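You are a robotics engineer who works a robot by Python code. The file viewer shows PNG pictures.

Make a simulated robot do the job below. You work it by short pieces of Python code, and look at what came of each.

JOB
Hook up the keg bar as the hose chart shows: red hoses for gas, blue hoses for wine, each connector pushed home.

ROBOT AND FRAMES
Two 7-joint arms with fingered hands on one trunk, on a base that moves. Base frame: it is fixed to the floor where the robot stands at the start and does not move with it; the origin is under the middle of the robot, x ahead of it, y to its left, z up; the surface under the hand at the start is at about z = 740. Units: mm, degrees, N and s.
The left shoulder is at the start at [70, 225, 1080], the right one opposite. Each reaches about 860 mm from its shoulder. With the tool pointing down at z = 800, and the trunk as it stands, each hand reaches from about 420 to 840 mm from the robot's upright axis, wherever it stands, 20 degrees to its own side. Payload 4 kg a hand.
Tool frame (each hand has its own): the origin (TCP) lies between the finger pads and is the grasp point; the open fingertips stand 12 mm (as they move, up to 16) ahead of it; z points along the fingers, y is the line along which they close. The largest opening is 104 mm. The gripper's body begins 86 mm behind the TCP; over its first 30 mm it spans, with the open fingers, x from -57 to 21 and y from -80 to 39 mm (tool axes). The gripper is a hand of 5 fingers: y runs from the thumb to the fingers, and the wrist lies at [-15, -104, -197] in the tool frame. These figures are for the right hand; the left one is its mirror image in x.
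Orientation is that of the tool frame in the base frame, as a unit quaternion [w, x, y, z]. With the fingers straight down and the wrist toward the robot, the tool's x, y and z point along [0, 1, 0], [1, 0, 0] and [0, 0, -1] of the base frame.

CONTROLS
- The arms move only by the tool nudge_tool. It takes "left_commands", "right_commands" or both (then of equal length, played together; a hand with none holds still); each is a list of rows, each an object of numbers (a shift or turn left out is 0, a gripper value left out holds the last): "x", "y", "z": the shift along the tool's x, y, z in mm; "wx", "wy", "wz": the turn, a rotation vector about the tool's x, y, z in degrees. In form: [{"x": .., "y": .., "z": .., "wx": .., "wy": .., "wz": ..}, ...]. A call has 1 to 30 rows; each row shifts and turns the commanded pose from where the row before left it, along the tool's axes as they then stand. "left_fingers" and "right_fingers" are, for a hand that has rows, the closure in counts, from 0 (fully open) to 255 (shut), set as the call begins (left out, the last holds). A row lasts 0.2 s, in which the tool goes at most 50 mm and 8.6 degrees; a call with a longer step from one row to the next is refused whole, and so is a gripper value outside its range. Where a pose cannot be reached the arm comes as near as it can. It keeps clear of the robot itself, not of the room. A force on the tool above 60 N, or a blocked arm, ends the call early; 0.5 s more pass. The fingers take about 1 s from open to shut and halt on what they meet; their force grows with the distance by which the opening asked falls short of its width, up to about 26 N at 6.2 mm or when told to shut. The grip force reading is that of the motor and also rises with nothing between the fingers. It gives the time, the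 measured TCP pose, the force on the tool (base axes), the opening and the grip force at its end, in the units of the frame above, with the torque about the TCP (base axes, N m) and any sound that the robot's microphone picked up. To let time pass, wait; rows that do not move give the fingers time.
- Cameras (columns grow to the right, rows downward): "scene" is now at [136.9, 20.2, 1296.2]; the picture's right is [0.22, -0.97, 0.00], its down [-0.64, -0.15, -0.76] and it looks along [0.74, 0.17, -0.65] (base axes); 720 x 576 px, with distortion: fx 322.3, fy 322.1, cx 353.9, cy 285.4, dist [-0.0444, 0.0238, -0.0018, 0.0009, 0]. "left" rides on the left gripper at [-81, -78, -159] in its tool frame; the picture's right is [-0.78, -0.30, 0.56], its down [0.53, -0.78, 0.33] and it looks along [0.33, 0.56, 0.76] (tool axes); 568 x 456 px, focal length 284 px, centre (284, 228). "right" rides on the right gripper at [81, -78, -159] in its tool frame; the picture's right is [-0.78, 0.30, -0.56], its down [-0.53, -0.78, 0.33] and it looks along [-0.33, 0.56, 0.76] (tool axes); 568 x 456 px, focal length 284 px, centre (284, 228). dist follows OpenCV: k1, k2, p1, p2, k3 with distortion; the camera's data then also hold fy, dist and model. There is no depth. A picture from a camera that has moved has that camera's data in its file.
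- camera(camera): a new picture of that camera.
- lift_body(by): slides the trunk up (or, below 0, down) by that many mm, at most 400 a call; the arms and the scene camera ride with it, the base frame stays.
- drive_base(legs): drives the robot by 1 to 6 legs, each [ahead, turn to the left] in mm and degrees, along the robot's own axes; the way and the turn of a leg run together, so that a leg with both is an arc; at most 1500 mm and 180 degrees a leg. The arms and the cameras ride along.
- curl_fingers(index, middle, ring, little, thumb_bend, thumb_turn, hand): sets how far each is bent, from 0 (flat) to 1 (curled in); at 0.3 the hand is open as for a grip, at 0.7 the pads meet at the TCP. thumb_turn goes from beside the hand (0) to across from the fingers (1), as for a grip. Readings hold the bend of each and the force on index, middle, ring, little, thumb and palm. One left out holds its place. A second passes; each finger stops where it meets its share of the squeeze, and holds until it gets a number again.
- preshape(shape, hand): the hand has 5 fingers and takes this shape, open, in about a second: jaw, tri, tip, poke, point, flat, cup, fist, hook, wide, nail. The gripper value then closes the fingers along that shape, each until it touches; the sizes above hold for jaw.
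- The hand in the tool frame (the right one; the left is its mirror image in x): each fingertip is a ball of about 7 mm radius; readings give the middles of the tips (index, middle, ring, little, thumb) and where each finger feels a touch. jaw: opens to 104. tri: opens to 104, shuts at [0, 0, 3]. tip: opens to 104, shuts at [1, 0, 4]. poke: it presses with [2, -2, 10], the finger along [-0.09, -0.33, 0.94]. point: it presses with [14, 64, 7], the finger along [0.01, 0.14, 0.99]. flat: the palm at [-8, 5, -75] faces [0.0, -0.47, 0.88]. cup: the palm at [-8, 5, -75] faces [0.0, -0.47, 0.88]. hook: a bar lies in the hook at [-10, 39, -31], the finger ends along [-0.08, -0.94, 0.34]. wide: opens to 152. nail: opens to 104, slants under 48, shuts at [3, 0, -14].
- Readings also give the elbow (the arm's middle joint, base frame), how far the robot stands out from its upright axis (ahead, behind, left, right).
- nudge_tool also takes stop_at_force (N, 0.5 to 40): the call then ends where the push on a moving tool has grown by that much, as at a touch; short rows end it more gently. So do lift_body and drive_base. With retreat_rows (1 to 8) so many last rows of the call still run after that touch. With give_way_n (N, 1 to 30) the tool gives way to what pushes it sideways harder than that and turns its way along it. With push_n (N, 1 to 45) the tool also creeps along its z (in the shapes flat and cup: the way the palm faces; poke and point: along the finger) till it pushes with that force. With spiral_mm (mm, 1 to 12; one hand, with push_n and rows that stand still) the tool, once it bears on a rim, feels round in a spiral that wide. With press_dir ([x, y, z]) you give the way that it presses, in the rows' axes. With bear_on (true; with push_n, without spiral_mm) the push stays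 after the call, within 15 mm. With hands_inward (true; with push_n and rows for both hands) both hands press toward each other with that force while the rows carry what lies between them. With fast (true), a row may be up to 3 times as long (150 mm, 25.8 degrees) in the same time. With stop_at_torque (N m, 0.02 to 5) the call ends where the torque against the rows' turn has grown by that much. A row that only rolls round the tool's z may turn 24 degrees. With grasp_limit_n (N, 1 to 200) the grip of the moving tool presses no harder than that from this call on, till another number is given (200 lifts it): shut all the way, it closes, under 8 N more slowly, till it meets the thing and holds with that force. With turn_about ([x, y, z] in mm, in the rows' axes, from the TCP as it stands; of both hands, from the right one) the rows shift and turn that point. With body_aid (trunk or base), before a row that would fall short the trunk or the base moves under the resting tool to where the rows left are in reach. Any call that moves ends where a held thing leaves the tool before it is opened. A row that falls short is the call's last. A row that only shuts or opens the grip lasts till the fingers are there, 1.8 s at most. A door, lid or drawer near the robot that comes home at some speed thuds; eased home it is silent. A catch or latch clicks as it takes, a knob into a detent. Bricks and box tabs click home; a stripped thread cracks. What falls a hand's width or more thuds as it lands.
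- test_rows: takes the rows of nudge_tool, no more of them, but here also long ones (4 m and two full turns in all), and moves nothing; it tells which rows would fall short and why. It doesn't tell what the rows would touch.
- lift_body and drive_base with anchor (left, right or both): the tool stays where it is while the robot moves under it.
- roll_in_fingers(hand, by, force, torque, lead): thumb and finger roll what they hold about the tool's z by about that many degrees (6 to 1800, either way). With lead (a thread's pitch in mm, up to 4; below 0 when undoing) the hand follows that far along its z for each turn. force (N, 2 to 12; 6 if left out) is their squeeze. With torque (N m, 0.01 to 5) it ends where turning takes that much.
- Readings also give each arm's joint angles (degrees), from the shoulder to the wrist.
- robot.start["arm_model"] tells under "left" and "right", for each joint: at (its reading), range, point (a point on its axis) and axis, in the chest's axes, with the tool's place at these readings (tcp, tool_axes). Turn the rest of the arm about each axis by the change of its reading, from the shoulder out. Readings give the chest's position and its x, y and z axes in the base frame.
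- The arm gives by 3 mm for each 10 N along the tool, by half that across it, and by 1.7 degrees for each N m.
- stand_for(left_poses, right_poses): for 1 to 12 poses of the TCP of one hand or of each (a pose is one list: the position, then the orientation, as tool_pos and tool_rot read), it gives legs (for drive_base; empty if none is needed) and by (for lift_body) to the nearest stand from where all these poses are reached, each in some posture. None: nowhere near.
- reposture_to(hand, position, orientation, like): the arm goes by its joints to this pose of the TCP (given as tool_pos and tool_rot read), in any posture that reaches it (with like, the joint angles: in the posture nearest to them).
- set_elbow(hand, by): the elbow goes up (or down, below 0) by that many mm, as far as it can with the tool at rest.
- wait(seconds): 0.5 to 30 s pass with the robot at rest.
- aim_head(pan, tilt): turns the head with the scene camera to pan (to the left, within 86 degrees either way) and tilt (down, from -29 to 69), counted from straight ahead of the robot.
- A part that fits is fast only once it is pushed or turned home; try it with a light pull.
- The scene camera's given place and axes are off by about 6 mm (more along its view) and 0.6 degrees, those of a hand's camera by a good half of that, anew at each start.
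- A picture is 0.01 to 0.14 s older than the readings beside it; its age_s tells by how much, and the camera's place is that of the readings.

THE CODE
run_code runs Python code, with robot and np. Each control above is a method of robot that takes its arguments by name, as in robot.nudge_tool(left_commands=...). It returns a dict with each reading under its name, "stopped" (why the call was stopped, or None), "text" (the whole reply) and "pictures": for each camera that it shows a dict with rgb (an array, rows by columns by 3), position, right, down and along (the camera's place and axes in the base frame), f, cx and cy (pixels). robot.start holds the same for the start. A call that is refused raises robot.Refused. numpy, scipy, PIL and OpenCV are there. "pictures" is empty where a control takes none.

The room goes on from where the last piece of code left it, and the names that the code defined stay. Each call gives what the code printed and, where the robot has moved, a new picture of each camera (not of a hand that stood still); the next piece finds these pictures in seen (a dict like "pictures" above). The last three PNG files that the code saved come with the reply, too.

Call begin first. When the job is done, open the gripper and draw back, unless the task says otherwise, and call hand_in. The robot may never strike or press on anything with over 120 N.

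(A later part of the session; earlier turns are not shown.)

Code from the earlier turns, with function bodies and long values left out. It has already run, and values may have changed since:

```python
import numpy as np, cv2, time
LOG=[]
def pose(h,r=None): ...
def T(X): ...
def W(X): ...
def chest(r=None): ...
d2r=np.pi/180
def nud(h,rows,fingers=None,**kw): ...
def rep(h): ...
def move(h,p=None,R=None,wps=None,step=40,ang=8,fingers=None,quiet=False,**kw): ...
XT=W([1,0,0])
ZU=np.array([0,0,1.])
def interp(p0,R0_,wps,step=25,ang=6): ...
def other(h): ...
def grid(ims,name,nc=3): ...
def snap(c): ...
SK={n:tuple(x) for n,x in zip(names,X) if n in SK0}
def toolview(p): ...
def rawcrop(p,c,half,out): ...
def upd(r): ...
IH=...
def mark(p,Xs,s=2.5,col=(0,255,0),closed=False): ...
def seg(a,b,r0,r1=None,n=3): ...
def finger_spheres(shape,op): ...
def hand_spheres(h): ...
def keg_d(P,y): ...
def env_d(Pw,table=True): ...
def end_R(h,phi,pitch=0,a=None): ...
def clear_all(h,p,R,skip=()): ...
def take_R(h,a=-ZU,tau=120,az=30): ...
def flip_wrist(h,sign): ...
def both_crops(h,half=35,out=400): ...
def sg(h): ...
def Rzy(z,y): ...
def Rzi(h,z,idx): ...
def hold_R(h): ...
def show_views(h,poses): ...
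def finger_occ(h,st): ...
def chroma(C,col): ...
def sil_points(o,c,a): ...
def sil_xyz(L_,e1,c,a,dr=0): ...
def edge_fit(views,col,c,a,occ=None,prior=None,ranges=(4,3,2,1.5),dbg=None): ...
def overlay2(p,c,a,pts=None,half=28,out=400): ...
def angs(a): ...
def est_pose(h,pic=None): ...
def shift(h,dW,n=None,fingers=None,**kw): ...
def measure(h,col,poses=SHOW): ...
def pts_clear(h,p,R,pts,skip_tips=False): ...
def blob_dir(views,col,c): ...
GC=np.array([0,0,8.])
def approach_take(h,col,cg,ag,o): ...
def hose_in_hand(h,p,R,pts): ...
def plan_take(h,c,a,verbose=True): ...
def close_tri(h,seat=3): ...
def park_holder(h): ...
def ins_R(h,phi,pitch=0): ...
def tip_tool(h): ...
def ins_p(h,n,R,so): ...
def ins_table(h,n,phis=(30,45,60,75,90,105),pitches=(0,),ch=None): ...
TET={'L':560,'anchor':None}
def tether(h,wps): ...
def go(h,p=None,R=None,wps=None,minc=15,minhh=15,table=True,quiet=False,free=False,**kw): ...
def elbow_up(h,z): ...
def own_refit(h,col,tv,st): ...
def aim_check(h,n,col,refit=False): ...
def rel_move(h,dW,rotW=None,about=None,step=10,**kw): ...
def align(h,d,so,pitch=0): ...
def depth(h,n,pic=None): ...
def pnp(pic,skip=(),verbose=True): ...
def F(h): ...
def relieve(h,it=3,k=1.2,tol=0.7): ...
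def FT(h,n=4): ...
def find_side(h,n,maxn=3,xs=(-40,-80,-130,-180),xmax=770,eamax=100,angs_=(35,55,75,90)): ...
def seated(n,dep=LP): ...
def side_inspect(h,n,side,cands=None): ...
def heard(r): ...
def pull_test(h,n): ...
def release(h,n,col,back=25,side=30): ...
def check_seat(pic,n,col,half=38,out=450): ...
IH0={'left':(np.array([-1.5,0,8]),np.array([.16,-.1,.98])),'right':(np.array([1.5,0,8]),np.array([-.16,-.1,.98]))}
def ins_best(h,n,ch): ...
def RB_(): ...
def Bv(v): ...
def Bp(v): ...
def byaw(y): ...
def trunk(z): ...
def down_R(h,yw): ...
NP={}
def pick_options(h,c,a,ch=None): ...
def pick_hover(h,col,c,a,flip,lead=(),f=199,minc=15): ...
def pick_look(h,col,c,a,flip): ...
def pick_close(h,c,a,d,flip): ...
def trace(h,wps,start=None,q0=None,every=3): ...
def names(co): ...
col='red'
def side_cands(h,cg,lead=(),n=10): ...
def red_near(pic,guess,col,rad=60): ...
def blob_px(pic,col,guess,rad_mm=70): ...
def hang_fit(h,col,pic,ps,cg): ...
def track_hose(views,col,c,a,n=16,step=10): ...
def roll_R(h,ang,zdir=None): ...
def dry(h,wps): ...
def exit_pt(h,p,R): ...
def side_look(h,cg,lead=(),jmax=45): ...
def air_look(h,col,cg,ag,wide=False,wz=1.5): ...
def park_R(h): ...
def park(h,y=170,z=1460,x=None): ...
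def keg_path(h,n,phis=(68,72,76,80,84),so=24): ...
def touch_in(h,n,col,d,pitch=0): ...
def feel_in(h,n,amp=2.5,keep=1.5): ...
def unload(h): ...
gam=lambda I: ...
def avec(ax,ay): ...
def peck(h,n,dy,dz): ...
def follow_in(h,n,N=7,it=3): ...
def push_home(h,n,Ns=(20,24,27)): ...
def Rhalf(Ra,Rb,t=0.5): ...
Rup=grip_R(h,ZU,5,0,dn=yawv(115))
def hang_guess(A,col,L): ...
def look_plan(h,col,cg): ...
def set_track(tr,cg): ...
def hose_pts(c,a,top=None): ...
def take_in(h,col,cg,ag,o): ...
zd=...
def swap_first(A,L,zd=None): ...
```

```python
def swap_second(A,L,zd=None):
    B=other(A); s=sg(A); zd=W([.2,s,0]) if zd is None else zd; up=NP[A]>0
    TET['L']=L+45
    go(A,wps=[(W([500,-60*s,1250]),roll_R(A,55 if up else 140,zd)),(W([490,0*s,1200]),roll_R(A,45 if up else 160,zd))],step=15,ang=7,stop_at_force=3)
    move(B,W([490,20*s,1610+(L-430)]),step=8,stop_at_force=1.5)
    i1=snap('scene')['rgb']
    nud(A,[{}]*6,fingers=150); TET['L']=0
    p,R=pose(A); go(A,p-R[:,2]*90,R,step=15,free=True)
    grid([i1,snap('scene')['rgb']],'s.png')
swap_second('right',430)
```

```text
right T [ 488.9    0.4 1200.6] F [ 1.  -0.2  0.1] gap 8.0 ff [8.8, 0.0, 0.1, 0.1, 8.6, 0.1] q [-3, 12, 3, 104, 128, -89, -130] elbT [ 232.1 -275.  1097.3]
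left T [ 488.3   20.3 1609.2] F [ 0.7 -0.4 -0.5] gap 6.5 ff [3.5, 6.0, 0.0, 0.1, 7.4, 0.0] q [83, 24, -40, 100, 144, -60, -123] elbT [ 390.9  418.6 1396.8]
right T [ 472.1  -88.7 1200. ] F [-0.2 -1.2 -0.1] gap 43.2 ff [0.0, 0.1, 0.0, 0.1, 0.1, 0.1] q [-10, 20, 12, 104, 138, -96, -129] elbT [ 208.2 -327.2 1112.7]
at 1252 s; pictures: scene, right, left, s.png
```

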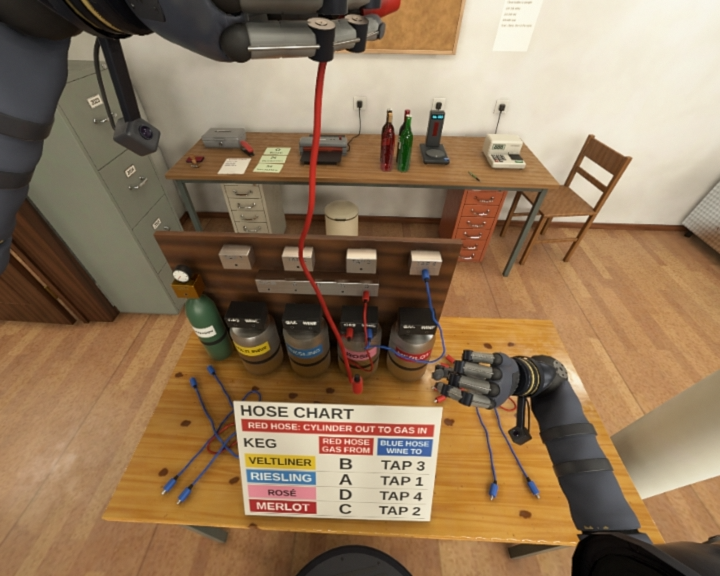

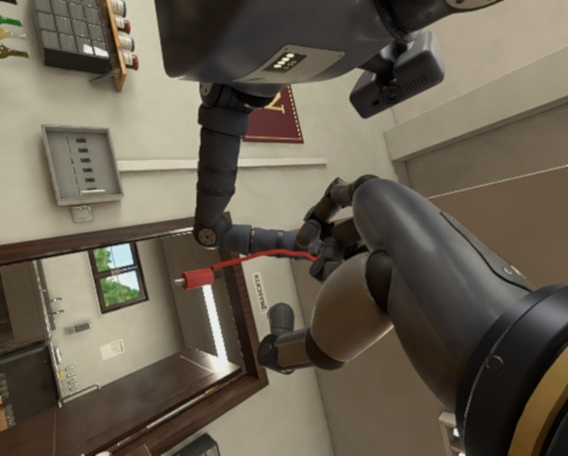

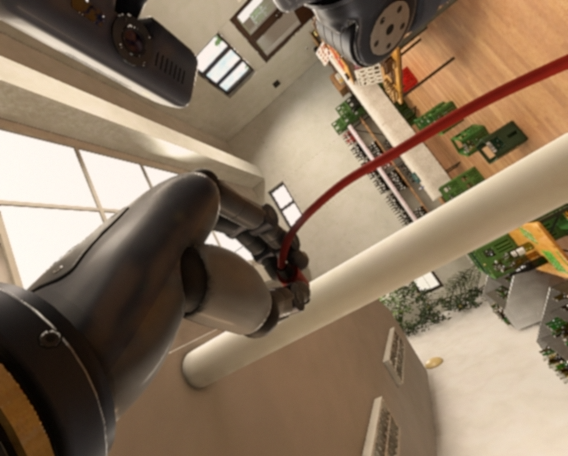

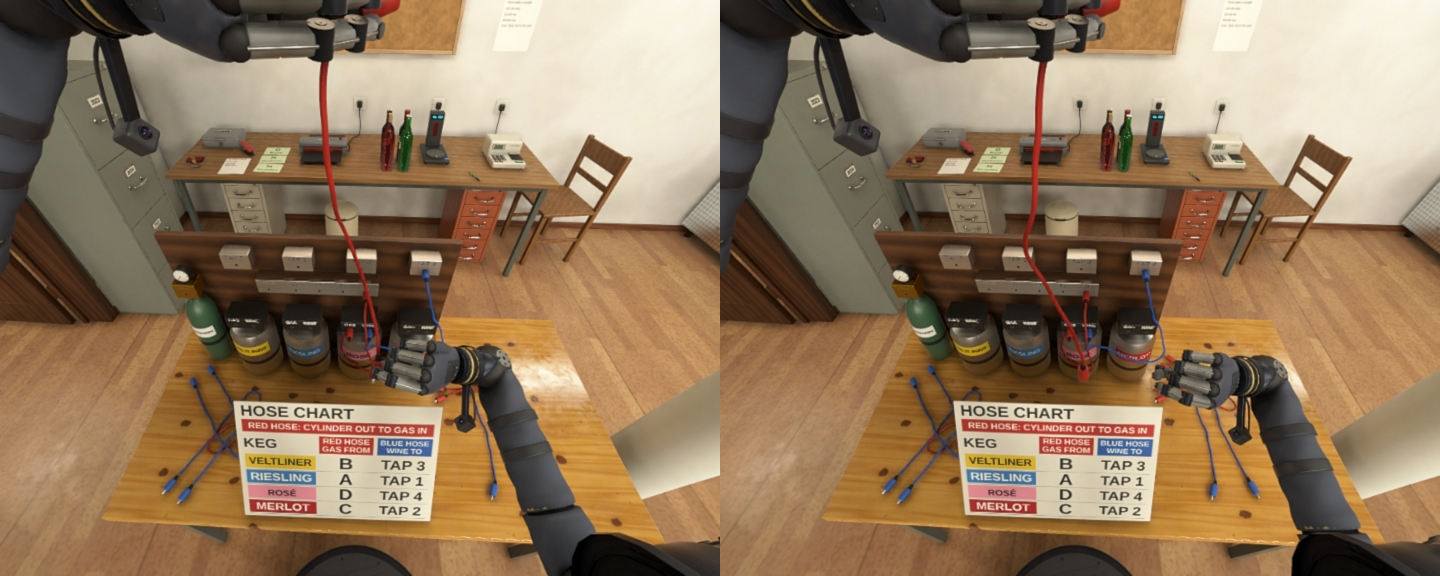

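```python
h='right'; upd(robot.preshape(shape='tri',hand=h)); nud(h,[{}]*2,fingers=165); upd(robot.aim_head(pan=-8,tilt=55)); upd(robot.wait(seconds=8))
def look_plan(h,col,cg,here=False):
    pic=snap(h) if here else side_look(h,cg); ps=snap('scene'); rep(h)
    cg,ag,ims=hang_fit(h,col,pic,ps,cg); tr=track_hose([pic,ps],col,cg,ag); print(np.round(T(tr-cg)).astype(int).tolist()[::2])
    set_track(tr,cg); grid(ims+[mark(pic,[tr],0.9)],'a.png'); return cg,ag,tr,plan_take(h,cg,ag)
g=pose('left')[0]+W([-5,20,-440]); cg,ag,tr,oo=look_plan(h,col,g,here=True)
```

```text
right T [ 472.1  -88.2 1200. ] F [-0.1 -0.1 -0.4] gap 35.5 ff [0.1, 0.0, 0.0, 0.0, 0.0, 0.0] q [-10, 20, 12, 104, 138, -96, -129] elbT [ 206.  -322.6 1111.7]
hand px [185.5 262.4] scene [([343.0, 326.0], 283)] guess px [349.  324.1]
tri [ 448.5   45.9 1183.4] [2.4 2.4]
[ 450.2   44.9 1182.7] [-0.1  0.2 -1. ] {'n': [32, 29], 'rms': 0.24, 'sd': [0.1, 0.1, 0.1, 1.0, 0.7]}
[[3, -5, 21], [3, 0, 40], [4, 3, 60], [5, 4, 80], [6, 6, 100], [9, 11, 119]]
take lean 25 idx [-1.0, 0.1, 0.2] hose clear 1 vis 23 [73, 53, -89, 118, 123, -40, -19]
take lean 20 idx [-0.9, 0.4, 0.2] hose clear 2 vis 26 [14, 11, -10, 129, 67, -99, 4]
take lean 35 idx [-1.0, -0.1, 0.1] hose clear 2 vis 19 [64, 43, -78, 103, 132, -63, -33]
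at 1267 s; pictures: scene, right, a.png
```

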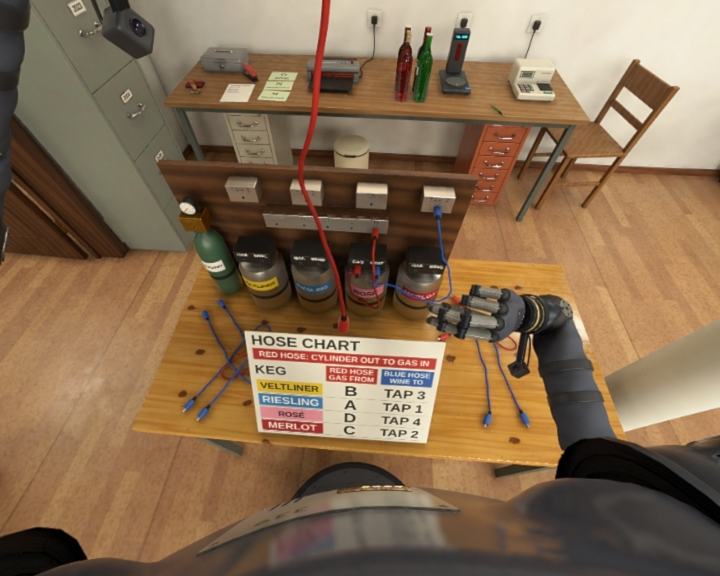

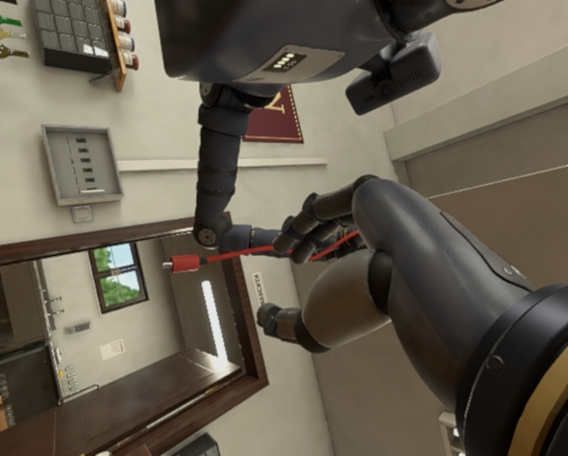

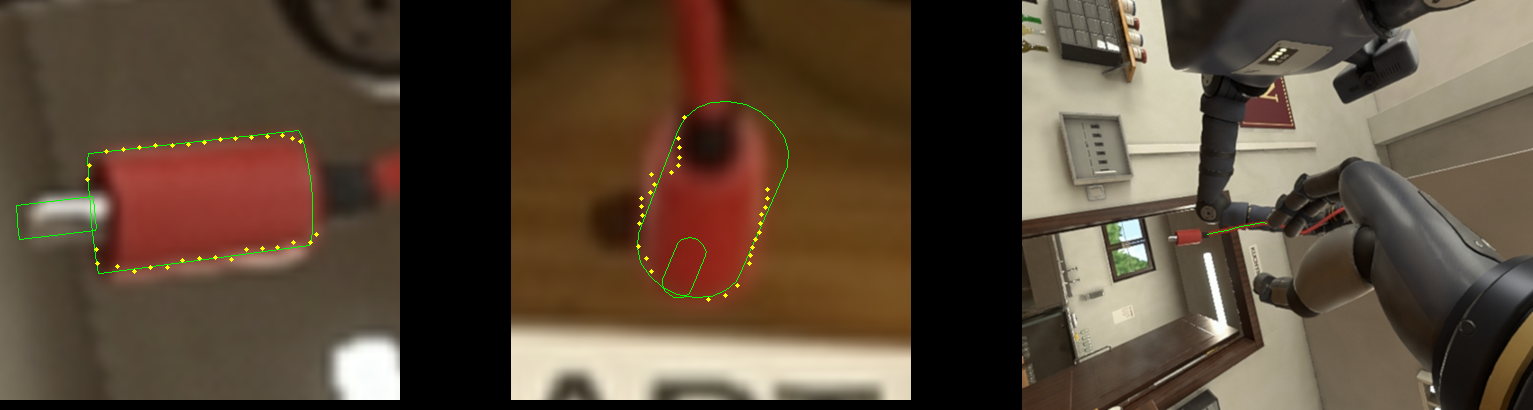

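```python
ag=W([-0.07,0,-1]); ag/=np.linalg.norm(ag); cg=W([449,46.5,1184]); tr=track_hose([LOG[-2],LOG[-1]],col,cg,ag); print(np.round(T(tr-cg)).astype(int).tolist()[::2]); set_track(tr,cg)
oo=plan_take(h,cg,ag)
for o in oo[3:8]: print('take lean',o[2],'idx',np.round(T(o[4]),1).tolist(),'hose clear %.0f vis %.0f'%(o[5],o[6]),np.round(o[7]).astype(int).tolist())
```

```text
[[2, 0, 22], [5, -1, 42], [5, 1, 62], [6, 2, 81], [8, 5, 101], [11, 10, 120]]
take lean 25 idx [-0.8, -0.6, 0.1] hose clear 0 vis 19 [70, 28, -76, 98, 119, -85, -36]
take lean 25 idx [-0.9, -0.3, 0.1] hose clear 0 vis 22 [77, 36, -85, 104, 122, -69, -28]
take lean 25 idx [-0.6, -0.8, 0.0] hose clear 0 vis 17 [81, 23, -90, 92, 130, -87, -53]
take lean 25 idx [-1.0, -0.1, 0.1] hose clear 1 vis 25 [86, 42, -96, 112, 122, -53, -18]
take lean 25 idx [-0.4, -0.9, 0.0] hose clear 0 vis 15 [91, 16, -102, 88, 138, -89, -68]
take lean 25 idx [-1.0, 0.2, 0.1] hose clear 1 vis 25 [96, 46, -109, 120, 118, -38, -3]
take lean 25 idx [-0.2, -1.0, 0.0] hose clear 1 vis 14 [94, 10, -107, 85, 139, -94, -80]
take lean 25 idx [0.1, -1.0, -0.0] hose clear 1 vis 14 [102, 2, -116, 85, 143, -95, -95]
at 1267 s; pictures: none, as the robot has not moved
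```

```python
o=oo[3]; R=o[3]; pl=cg-R@GC
lead=[(pl+W([70,-110,30]),R)]; dry(h,lead+[(pl-R[:,0]*60,R)])
print(min(pts_clear(h,p_,R_,hose_pts(cg,ag)) for p_,R_ in interp(*pose(h),lead,step=10)))
go(h,wps=lead,free=True)
c2,a2,d=take_in(h,col,cg,ag,o)
```

```text
right [523, -63, 1221] hand 131 chart#0 arm 157 self 98 hh 222 jump 7 m 15 fail None q [45, 40, -33, 103, 106, -100, -19]
right [505, 52, 1162] hand 140 chart#22 arm 179 self 123 hh 212 jump 3 m 16 fail None q [43, 24, -41, 99, 90, -94, -16]
89.88659188031961
right T [ 522.6  -63.1 1221.9] F [-0.3 -0.7  0.3] gap 35.6 ff [0.0, 0.1, 0.0, 0.0, 0.0, 0.1] q [47, 42, -36, 103, 108, -98, -19] elbT [ 449.7 -373.9 1259.7]
approach clear 42
conn [ 450.    46.3 1184.9] in tool [12.8 -2.3  6.3] ax -21.1 ay 5.0 {'n': [37, 32], 'rms': 0.31, 'sd': [0.1, 0.1, 0.4, 0.6, 0.4]} gap 35.6
[-11.7  -3.7   8.5]
conn [ 450.7   45.9 1183.9] in tool [-0.7  1.   8.5] ax -21.1 ay 6.2 {'n': [37, 32], 'rms': 0.14, 'sd': [0.1, 0.1, 0.4, 0.6, 0.3]} gap 35.6
[-1.2  0.4  0. ] z side view 1184.0
at 1276 s; pictures: scene, right, a.png
```

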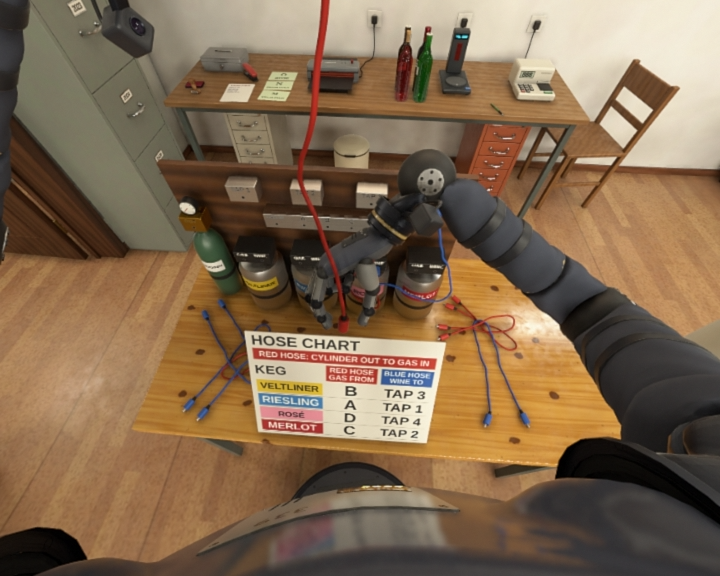

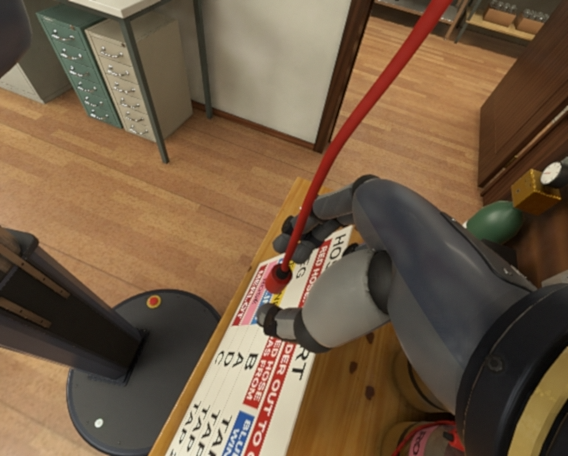

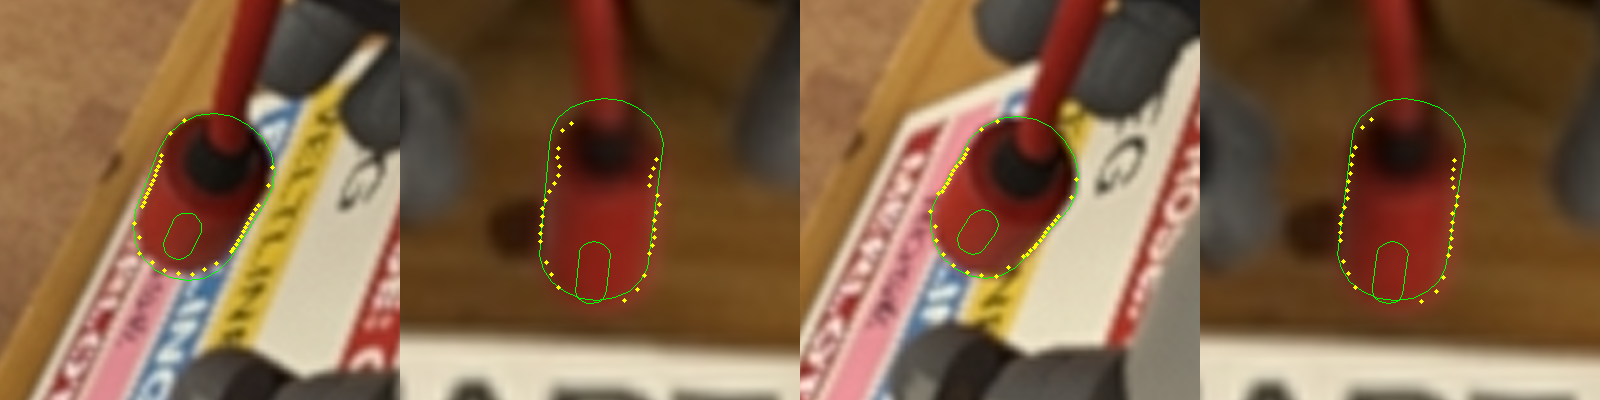

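```python
R=pose(h)[1]; shift(h,d+R[:,2]*1.0,n=1); close_tri(h); TET['L']=430; TET['anchor']=None
grid(both_crops(h),'a.png'); rep('left'); rep('right')
```

```text
closed gap 7.9 [2.0, 4.2, 0.1, 0.0, 5.7, 0.0] [[9.0, 8.3, 3.6], [-8.6, 10.5, 4.3], [0.1, -13.9, 2.7]]
left T [ 488.6   20.4 1609.1] F [-1.4 -1.  -1. ] gap 5.5 ff [1.6, 4.9, 0.1, 0.0, 5.1, 0.1] q [83, 24, -40, 100, 144, -60, -123] elbT [ 394.1  415.6 1395.5]
right T [ 451.1   44.2 1191.1] F [ 0.1  0.1 -0.3] gap 7.9 ff [2.0, 4.2, 0.1, 0.0, 5.7, 0.0] q [45, 30, -45, 112, 95, -88, -5] elbT [ 460.5 -308.9 1225.1]
at 1285 s; pictures: scene, right, a.png
```

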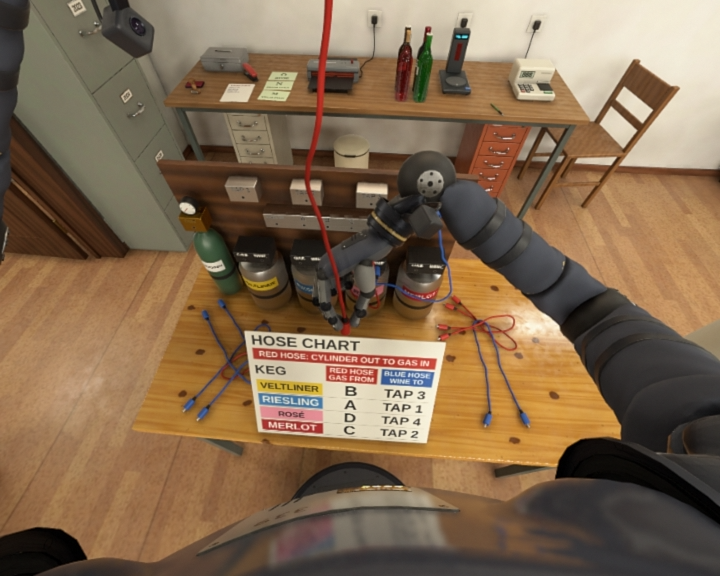

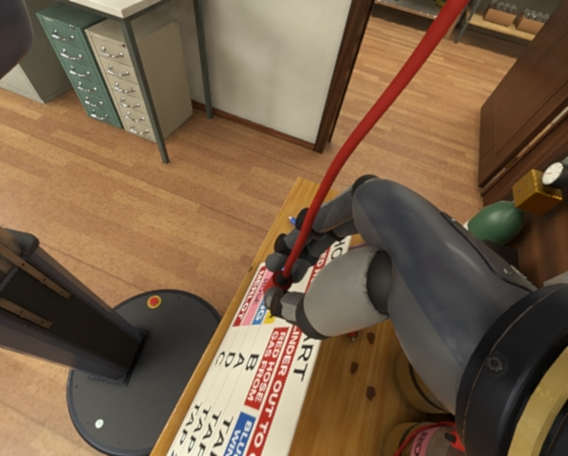

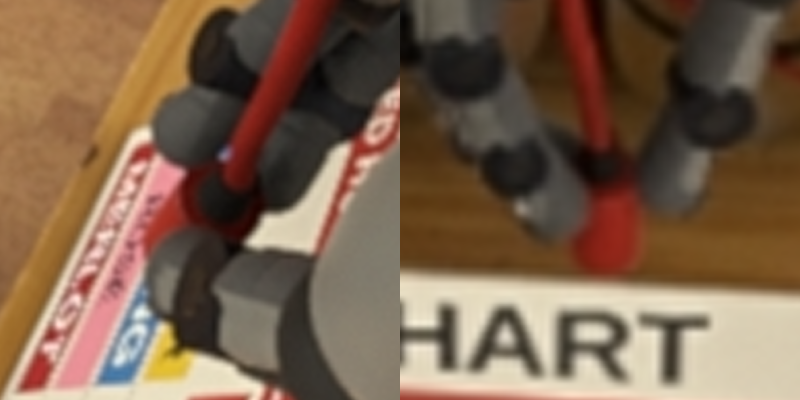

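```python
def measure_both(lowh,col,y=150,z=1410):
    A=other(lowh); s=sg(lowh)
    go(A,W([490,30*s,pose(A)[0][2]-70]),step=25,quiet=True); park(A,y,z+20)
    go(lowh,W([480,-40*s,1330]),Rzi(lowh,W([-.3,s,-.7]),W([-1,0,0])),step=25,ang=7,quiet=True)
    park(A,y,z)
    IH['right']=IH0['right']; IH['left']=IH0['left']
    ims=measure(lowh,col)
    park(lowh,90,z+30); park(A,90,z+40); park(lowh,y,z)
    ims+=measure(A,col); grid(ims,'a.png')
measure_both('right',col)
```

```text
right t 1299.7 [-1.  -1.5 13. ] ax -18.9 ay -3.3 {'n': [18, 18], 'rms': 0.19, 'sd': [0.1, 0.1, 0.1, 0.9, 1.0]} gap 5.4 [3.7, 4.2, 0.0, 0.0, 7.2, 0.0] [[9.2, 8.0, 3.7], [-9.1, 9.1, 4.0], [-0.4, -14.1, 3.5]]
left t 1315.4 [-1.   0.  11.2] ax 7.4 ay -7.5 {'n': [19, 14], 'rms': 0.18, 'sd': [0.1, 0.1, 0.1, 0.9, 1.1]} gap 3.3 [3.5, 6.1, 0.0, 0.0, 6.9, 0.0] [[-9.3, 6.6, 3.6], [8.0, 10.6, 4.5], [-0.7, -11.9, 2.7]]
at 1315 s; pictures: scene, right, left, a.png
```

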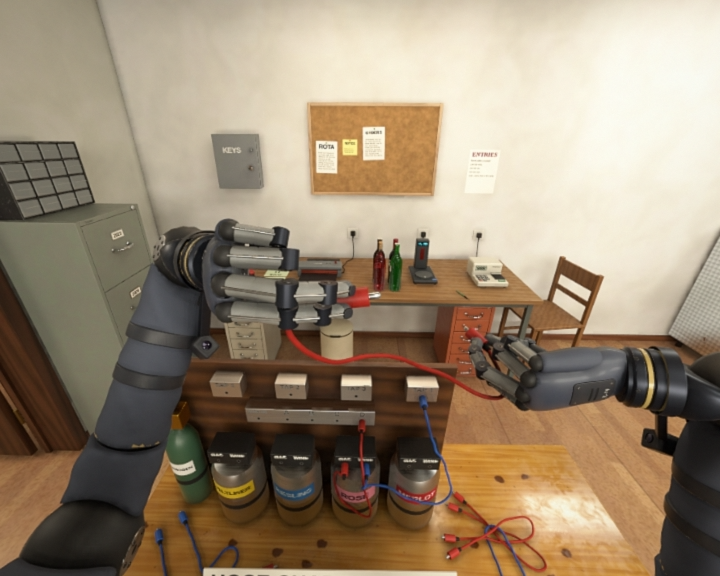

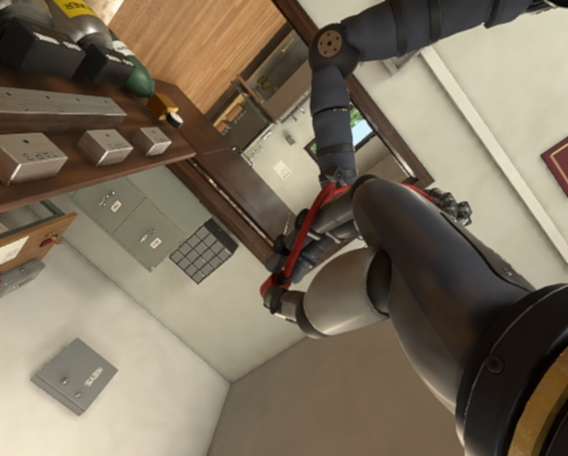

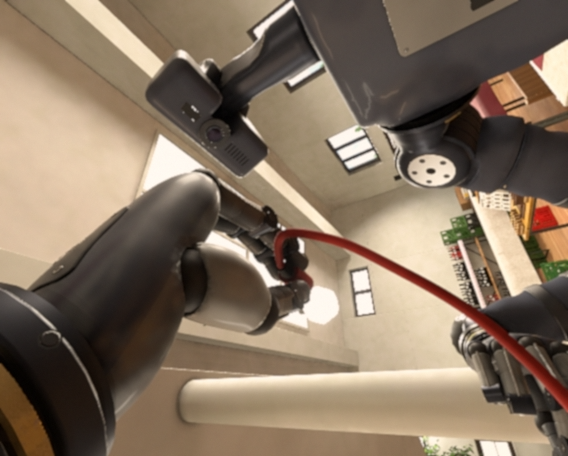

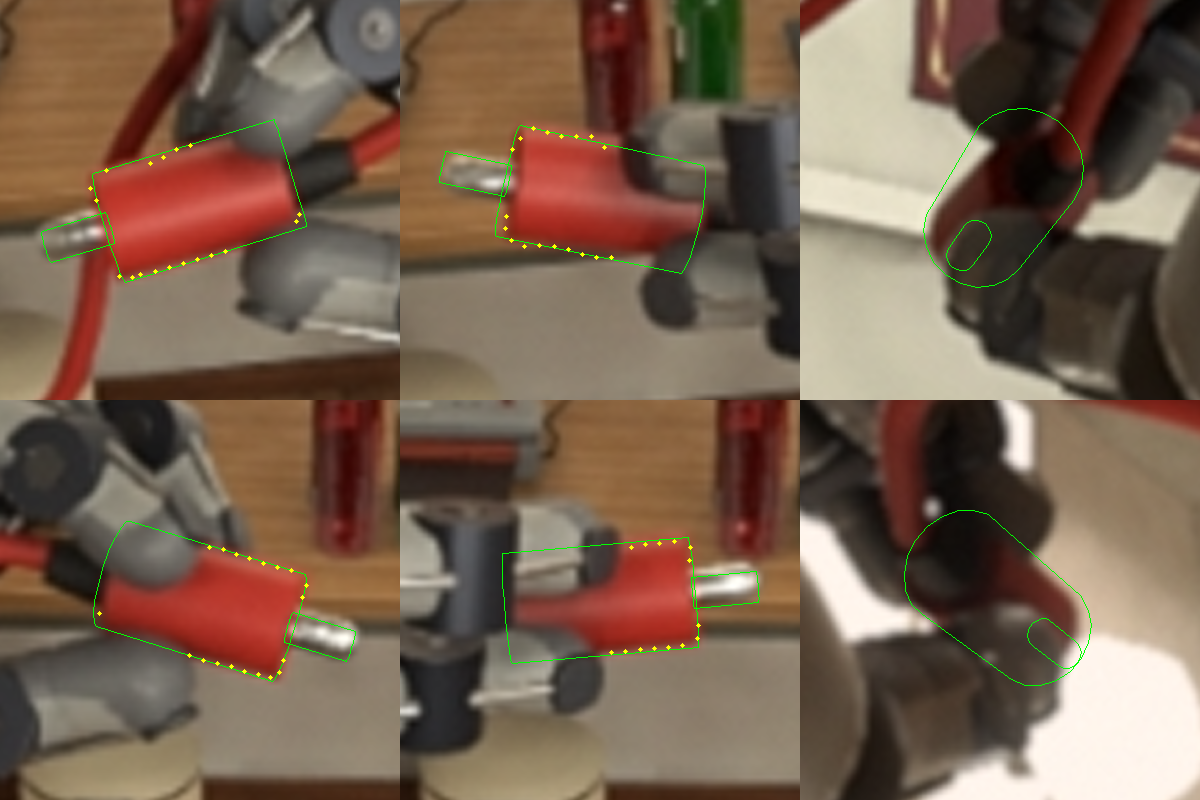

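```python
ins_table('right','Meg',(66,74,82),(2,),(np.array([*chest()[0][:2],1330.]),chest()[1])); ins_table('left','C',(15,30,45,60),(0,),(np.array([*chest()[0][:2],1330.]),chest()[1]))
def bring_forward(yl=100,yr=-150):
    go('left',wps=[(W([570,min(yl,110),1460]),park_R('left')),(W([660,yl,1380]),ins_R('left',30))],step=25,ang=7,quiet=True)
    go('right',W([670,yr,1380]),ins_R('right',30),step=25,ang=7,quiet=True)
    elbow_up('left',1330); elbow_up('right',1330)
    trunk(1330); upd(robot.aim_head(pan=-10,tilt=45)); rep('left'); rep('right')
bring_forward()
```

```text
Meg right 66 2 {'heads': 12, 'kegs': 19, 'chart': 17, 'plugs': 30} m 35 arm 50 self 154 [35, 41, -63, 108, 7, -74, -75]
Meg right 74 2 {'heads': 12, 'kegs': 19, 'chart': 18, 'plugs': 29} m 34 arm 45 self 146 [36, 37, -64, 106, 4, -80, -79]
Meg right 82 2 {'heads': 12, 'kegs': 19, 'chart': 11, 'plugs': 29} m 28 arm 37 self 138 [36, 34, -65, 104, 1, -86, -84]
C left 15 0 {'manif': 10, 'heads': 26, 'chart': 16, 'plugs': 9} m 41 arm 62 self 116 [51, 19, -71, 79, 53, -13, -96]
C left 30 0 {'manif': 10, 'heads': 17, 'chart': 29, 'plugs': 9} m 29 arm 61 self 65 [37, 6, -44, 82, 40, -41, -119]
C left 45 0 {'manif': 10, 'heads': 10, 'plugs': 12} m 25 arm 73 self 59 [38, 3, -44, 82, 26, -52, -119]
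C left 60 0 {'manif': 10, 'heads': 4, 'plugs': 15} m 25 arm 84 self 69 [44, 3, -53, 81, 18, -60, -116]
left T [ 659.2  102.2 1378.9] F [-0.7  0.1 -0.3] gap 3.4 ff [3.6, 6.0, 0.0, 0.1, 6.7, 0.1] q [69, 29, -54, 117, 53, -63, -79] elbT [ 363.7  437.1 1326.9]
right T [ 670.5 -149.2 1381.6] F [ 0.5 -0.3 -0.2] gap 4.9 ff [4.0, 4.3, 0.1, 0.1, 6.8, 0.1] q [52, 61, -24, 133, 61, -79, -68] elbT [ 415.4 -454.4 1330.7]
left T [ 658.6  101.1 1292.3] F [-0.   0.3 -0.4] gap 3.4 ff [3.6, 6.1, 0.0, 0.0, 6.8, 0.0] q [69, 29, -54, 117, 53, -63, -79] elbT [ 364.2  437.2 1236.5]
right T [ 670.9 -149.7 1293.6] F [0.2 0.2 0.1] gap 4.9 ff [4.0, 4.1, 0.0, 0.0, 6.8, 0.0] q [52, 62, -25, 133, 61, -79, -67] elbT [ 414.8 -456.4 1242.6]
at 1326 s; pictures: scene, right, left
```

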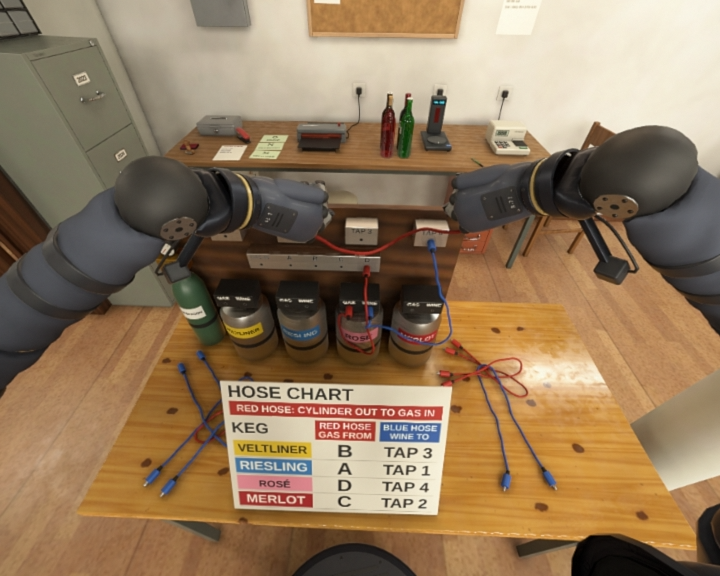

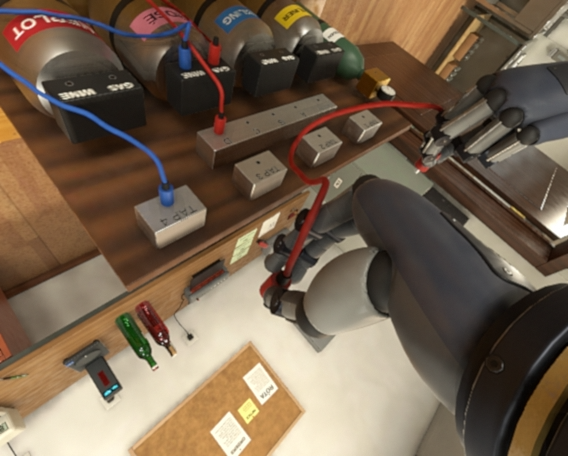

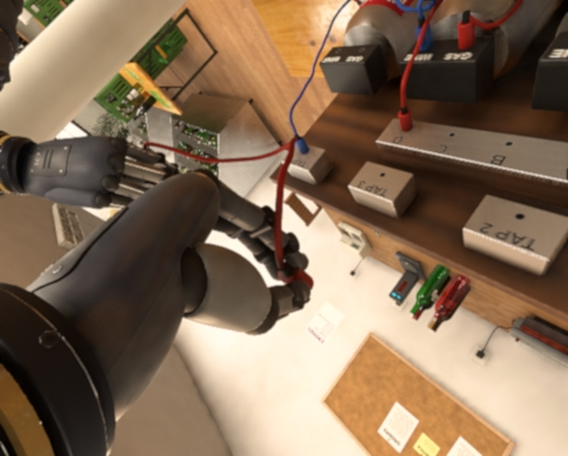

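```python
h='right'; n='Meg'; wps=keg_path(h,n,phis=(62,66,70,74,78))
go('right',wps[0][0]+ZU*100,wps[0][1],step=25,ang=7,quiet=True)
go('left',W([650,90,1160]),ins_R('left',30),step=25,ang=7,quiet=True)
go('right',wps[0][0],wps[0][1],step=25,ang=7,quiet=True)
go('left',W([650,90,1085]),ins_R('left',35),step=25,ang=7,quiet=True)
elbow_up('right',1150)
go('right',wps=wps[1:],minc=10,step=15)
def views3(h,J):
    p,R=pose(h); c=p+R@IH[h][0]
    grid([J,gam(rawcrop(snap(other(h)),c,90,560)),gam(rawcrop(snap('scene'),c,110,560))],'a.png')
d,J=aim_check(h,n,col); views3(h,J)
```

```text
keg path phi 70 clear 23
right T [ 679.1 -107.4  961.6] F [0.5 0.2 0.4] gap 4.9 ff [4.1, 4.3, 0.0, 0.1, 6.7, 0.1] q [41, 42, -74, 111, 6, -79, -68] elbT [ 429.4 -370.8 1140.6]
own refit dc [-1.2 -0.9 -0.1] ax -15.8 ay -3.2 (was ax -18.9 ay -3.3) {'n': [16], 'rms': 0.06, 'sd': [0.2, 0.3, 0.4, 0.7, 0.6]}
hole score 0.49 seen offset (right,up) 0.4 0.9 | tip->hole T [24.   1.6 -0.7] | axis yaw 0.1 pitch up -2.0
at 1335 s; pictures: scene, right, left, a.png
```

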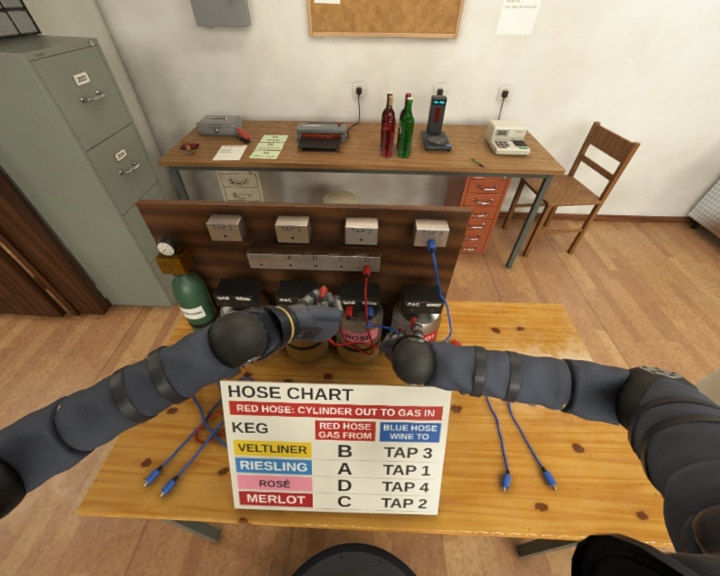

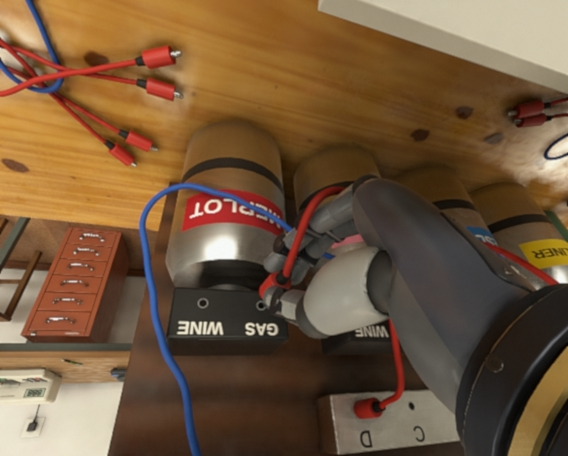

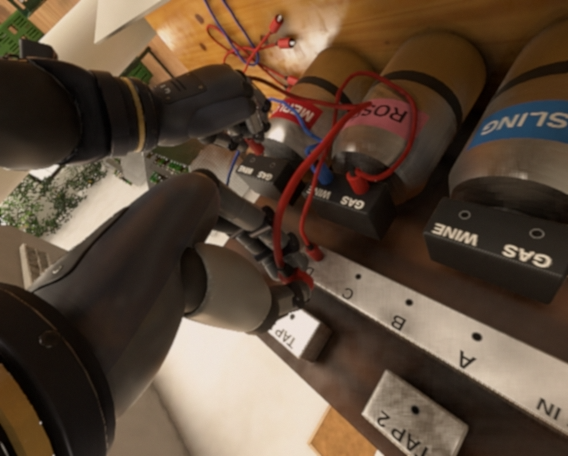

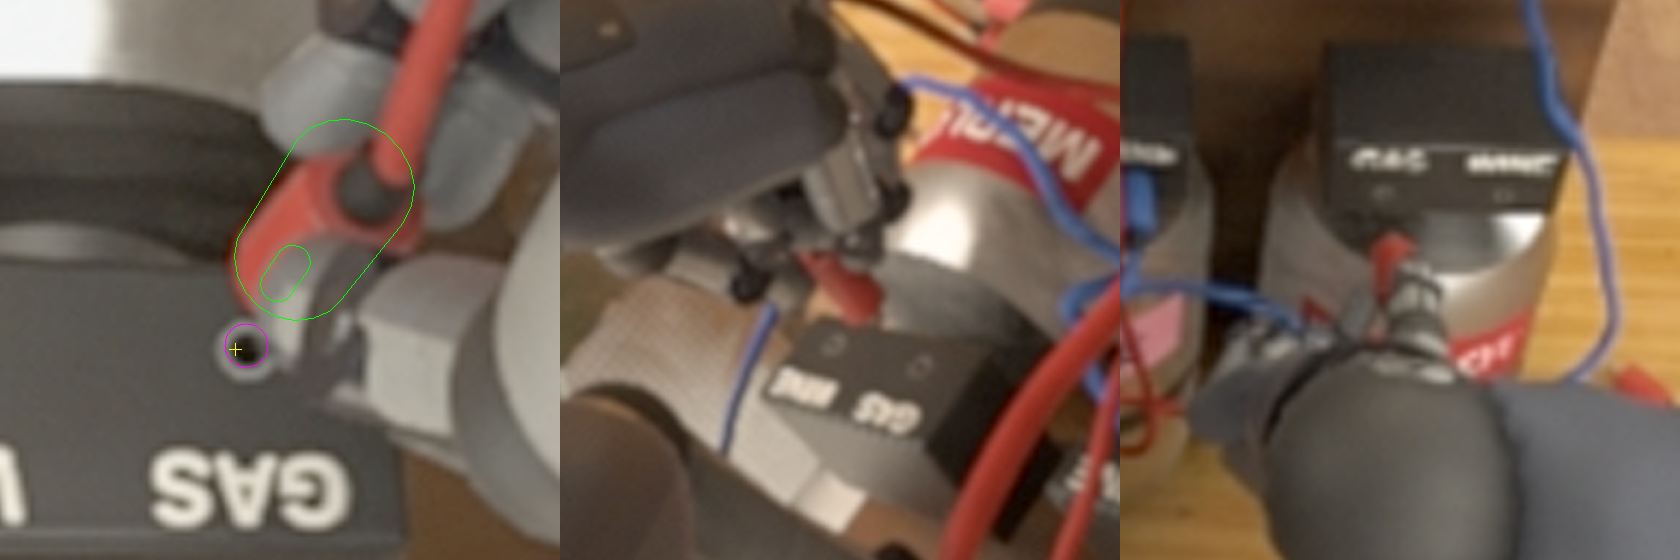

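```python
d,J0=aim_check(h,n,col,refit=True)
dd,J=touch_in(h,n,col,d,2); p,R=pose(h); c=p+R@IH[h][0]
grid([J0,J,gam(rawcrop(snap(other(h)),c+XT*10,50,560))],'a.png')
```

```text
own refit dc [-1.1 -0.9 -0.1] ax -15.9 ay -3.3 (was ax -18.9 ay -3.3) {'n': [16], 'rms': 0.05, 'sd': [0.2, 0.3, 0.4, 0.7, 0.6]}
hole score 0.48 seen offset (right,up) 0.4 0.9 | tip->hole T [23.6  2.  -1.7] | axis yaw -2.7 pitch up -3.0
own refit dc [-0.2 -0.1 -0. ] ax -15.7 ay -3.1 (was ax -15.9 ay -3.3) {'n': [16], 'rms': 0.06, 'sd': [0.2, 0.2, 0.3, 0.7, 0.5]}
hole score 0.36 seen offset (right,up) -0.6 0.9 | tip->hole T [11.5 -0.1  0.5] | axis yaw -0.4 pitch up -2.1
STOPPED: stopped in row 8 (right hand): the force on the tool changed by as much as was asked; the commanded pose now l
stopped stopped in row 8 (right hand): the force on the tool changed by as much as was asked; the commanded pose now lies on the row's line, as far along as the tool got
Meg tip rel hole [ 0.4  0.4 -0.2] F [-5.1  0.3 -0.1] gap 4.1 [6.9, 8.0, 0.0, 0.0, 12.4, 0.0]
at 1342 s; pictures: scene, right, a.png
```

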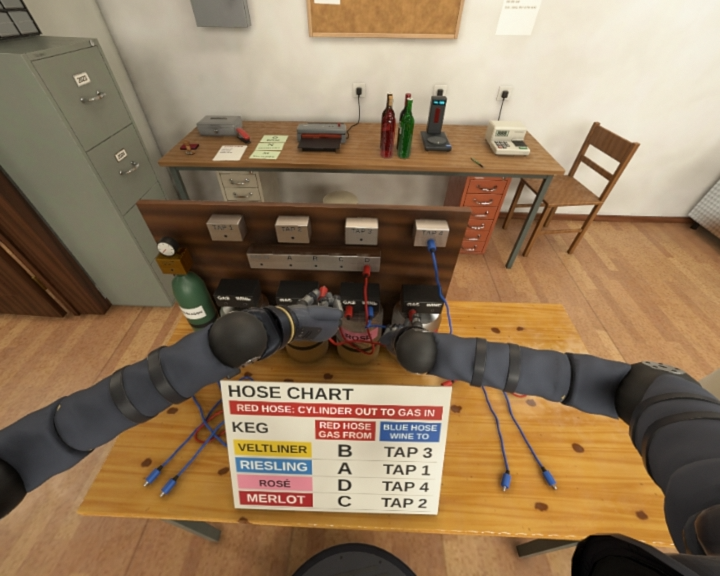

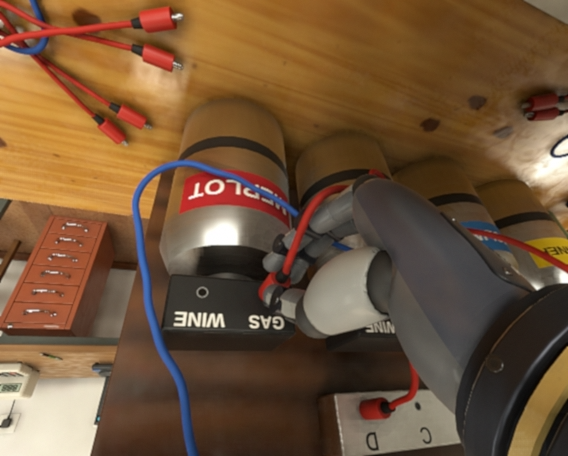

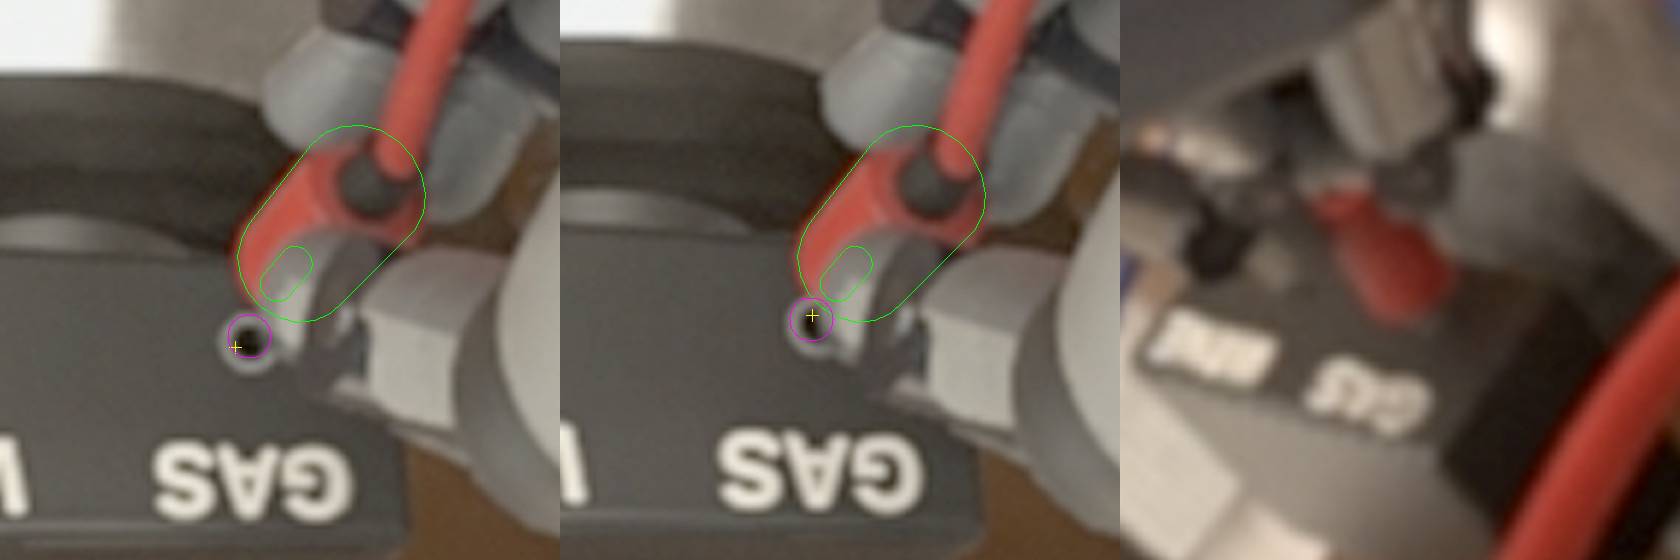

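```python
def peck_search(h,n,d0,first=None,r=1.7):
    offs=([tuple(first)] if first is not None else [])+[(r*np.cos(t),r*np.sin(t)) for t in np.radians([90,30,-30,-90,-150,150])]+[(2*r*np.cos(t),2*r*np.sin(t)) for t in np.radians(np.arange(90,-270,-36))]
    cur=np.zeros(2)
    for o in offs:
        dd=peck(h,n,*(np.array(o)-cur)); cur=np.array(o); print('   at',cur)
        if dd[0]>d0+1.2: return dd,True
    return dd,False
dd,ok=peck_search(h,n,dd[0],(0.3,1.5))
if ok: dd=follow_in(h,n)
pic=snap(h); grid([gam(overlay2(toolview(pic),*IH[h],None,25,600))],'a.png')
```

```text
STOPPED: stopped in row 3 (right hand): the force on the tool changed by as much as was asked; the commanded pose now l
Meg tip rel hole [1.4 1.8 0.9] F [-5.   0.8 -0.6] gap 4.5 [7.8, 8.6, 0.0, 0.0, 13.1, 0.1]
   at [0.3 1.5]
STOPPED: stopped in row 5 (right hand): the force on the tool changed by as much as was asked; the commanded pose now l
Meg tip rel hole [1.1 1.  2.3] F [-4.4  0.8 -0.9] gap 4.5 [7.9, 9.6, 0.0, 0.0, 12.4, 0.0]
   at [0.  1.7]
STOPPED: stopped in row 6 (right hand): the force on the tool changed by as much as was asked; the commanded pose now l
Meg tip rel hole [1.4 1.9 0.8] F [-4.9  0.4  1. ] gap 4.0 [7.7, 8.1, 0.0, 0.0, 13.4, 0.0]
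   at [1.5 0.8]
STOPPED: stopped in row 5 (right hand): the force on the tool changed by as much as was asked; the commanded pose now l
Meg tip rel hole [1.9 3.3 0.4] F [-4.5 -0.1  1.1] gap 4.2 [7.9, 7.1, 0.1, 0.0, 14.4, 0.0]
   at [ 1.5 -0.8]
Meg tip rel hole [ 1.5  2.5 -0.3] F [-5.6  0.1  0.9] gap 4.2 [8.0, 8.2, 0.0, 0.1, 14.2, 0.0]
Meg tip rel hole [2.3 2.  1.3] F [-6.7 -1.1  0.4] gap 4.4 [7.9, 8.5, 0.1, 0.1, 13.9, 0.0]
Meg tip rel hole [2.8 2.1 1.6] F [-7.1 -0.2  0.1] gap 4.4 [8.0, 8.5, 0.1, 0.0, 14.2, 0.1]
at 1370 s; pictures: scene, a.png
```

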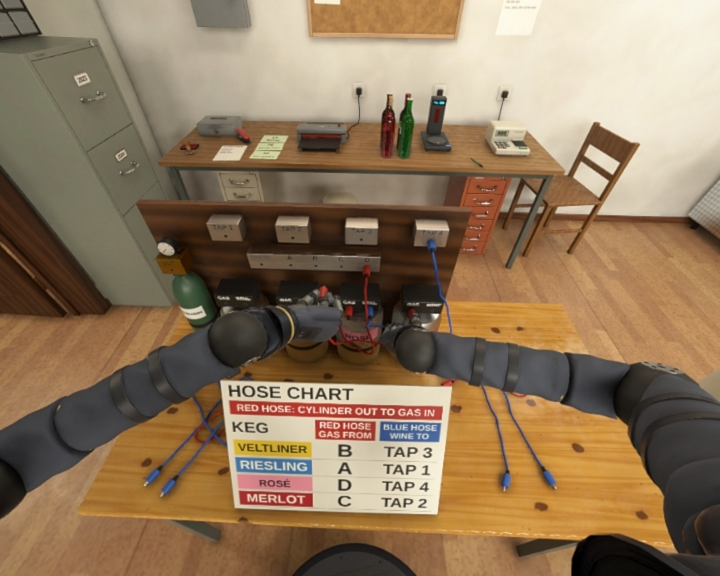

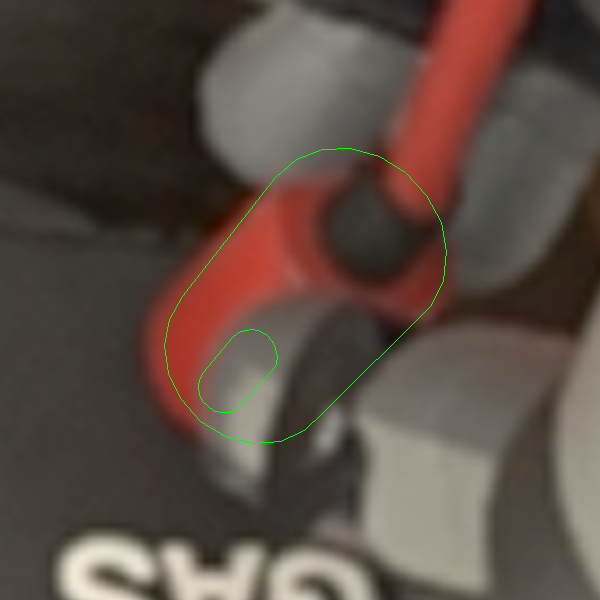

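```python
def refit_now(h,n,col,setit=True):
    pic=snap(h); c0,a0=IH[h]; dbg={}; tv=toolview(pic)
    c,a,inf=edge_fit([tv],col,c0,a0,finger_occ(h,pic['st']),prior=lambda c,a:np.r_[(c-c0)*1.5,(a-a0)*30],dbg=dbg,ranges=(3,2,1.5))
    p,R=est_pose(h,pic); print('refit',c,angs(a),inf,'| axis yaw,pitch',T(R@a)[1:]/d2r,'tip',T(p+R@(c+a*22)-W(SK[n])))
    if setit: IH[h]=(c,a)
    return gam(overlay2(tv,c,a,dbg.get(0),25,500))
J=refit_now(h,n,col); fo=feel_in(h,n,2.2); J2=refit_now(h,n,col,False)
grid([J,J2,gam(rawcrop(snap('left'),W(SK[n])-XT*15,35,500))],'a.png')
```

```text
refit [-1.8 -2.8 13.2] ax -13.6 ay -3.7 {'n': [17], 'rms': 0.07, 'sd': [0.3, 0.3, 0.6, 1.5, 0.8]} | axis yaw,pitch [-2.2 -2.4] tip [3.2 0.7 1.1]
base [-2.6 -0.1 -0. ]
[-2.6 -1.5  0.5] [-2.8  2.  -0.3]
[-2.7  0.1 -2.2] [-3.8 -0.2  1.7]
refit [-1.7 -2.8 13.1] ax -13.0 ay -3.1 {'n': [17], 'rms': 0.04, 'sd': [0.3, 0.3, 0.6, 1.5, 0.7]} | axis yaw,pitch [-2.6 -3. ] tip [2.7 1.1 0.7]
at 1379 s; pictures: scene, a.png
```

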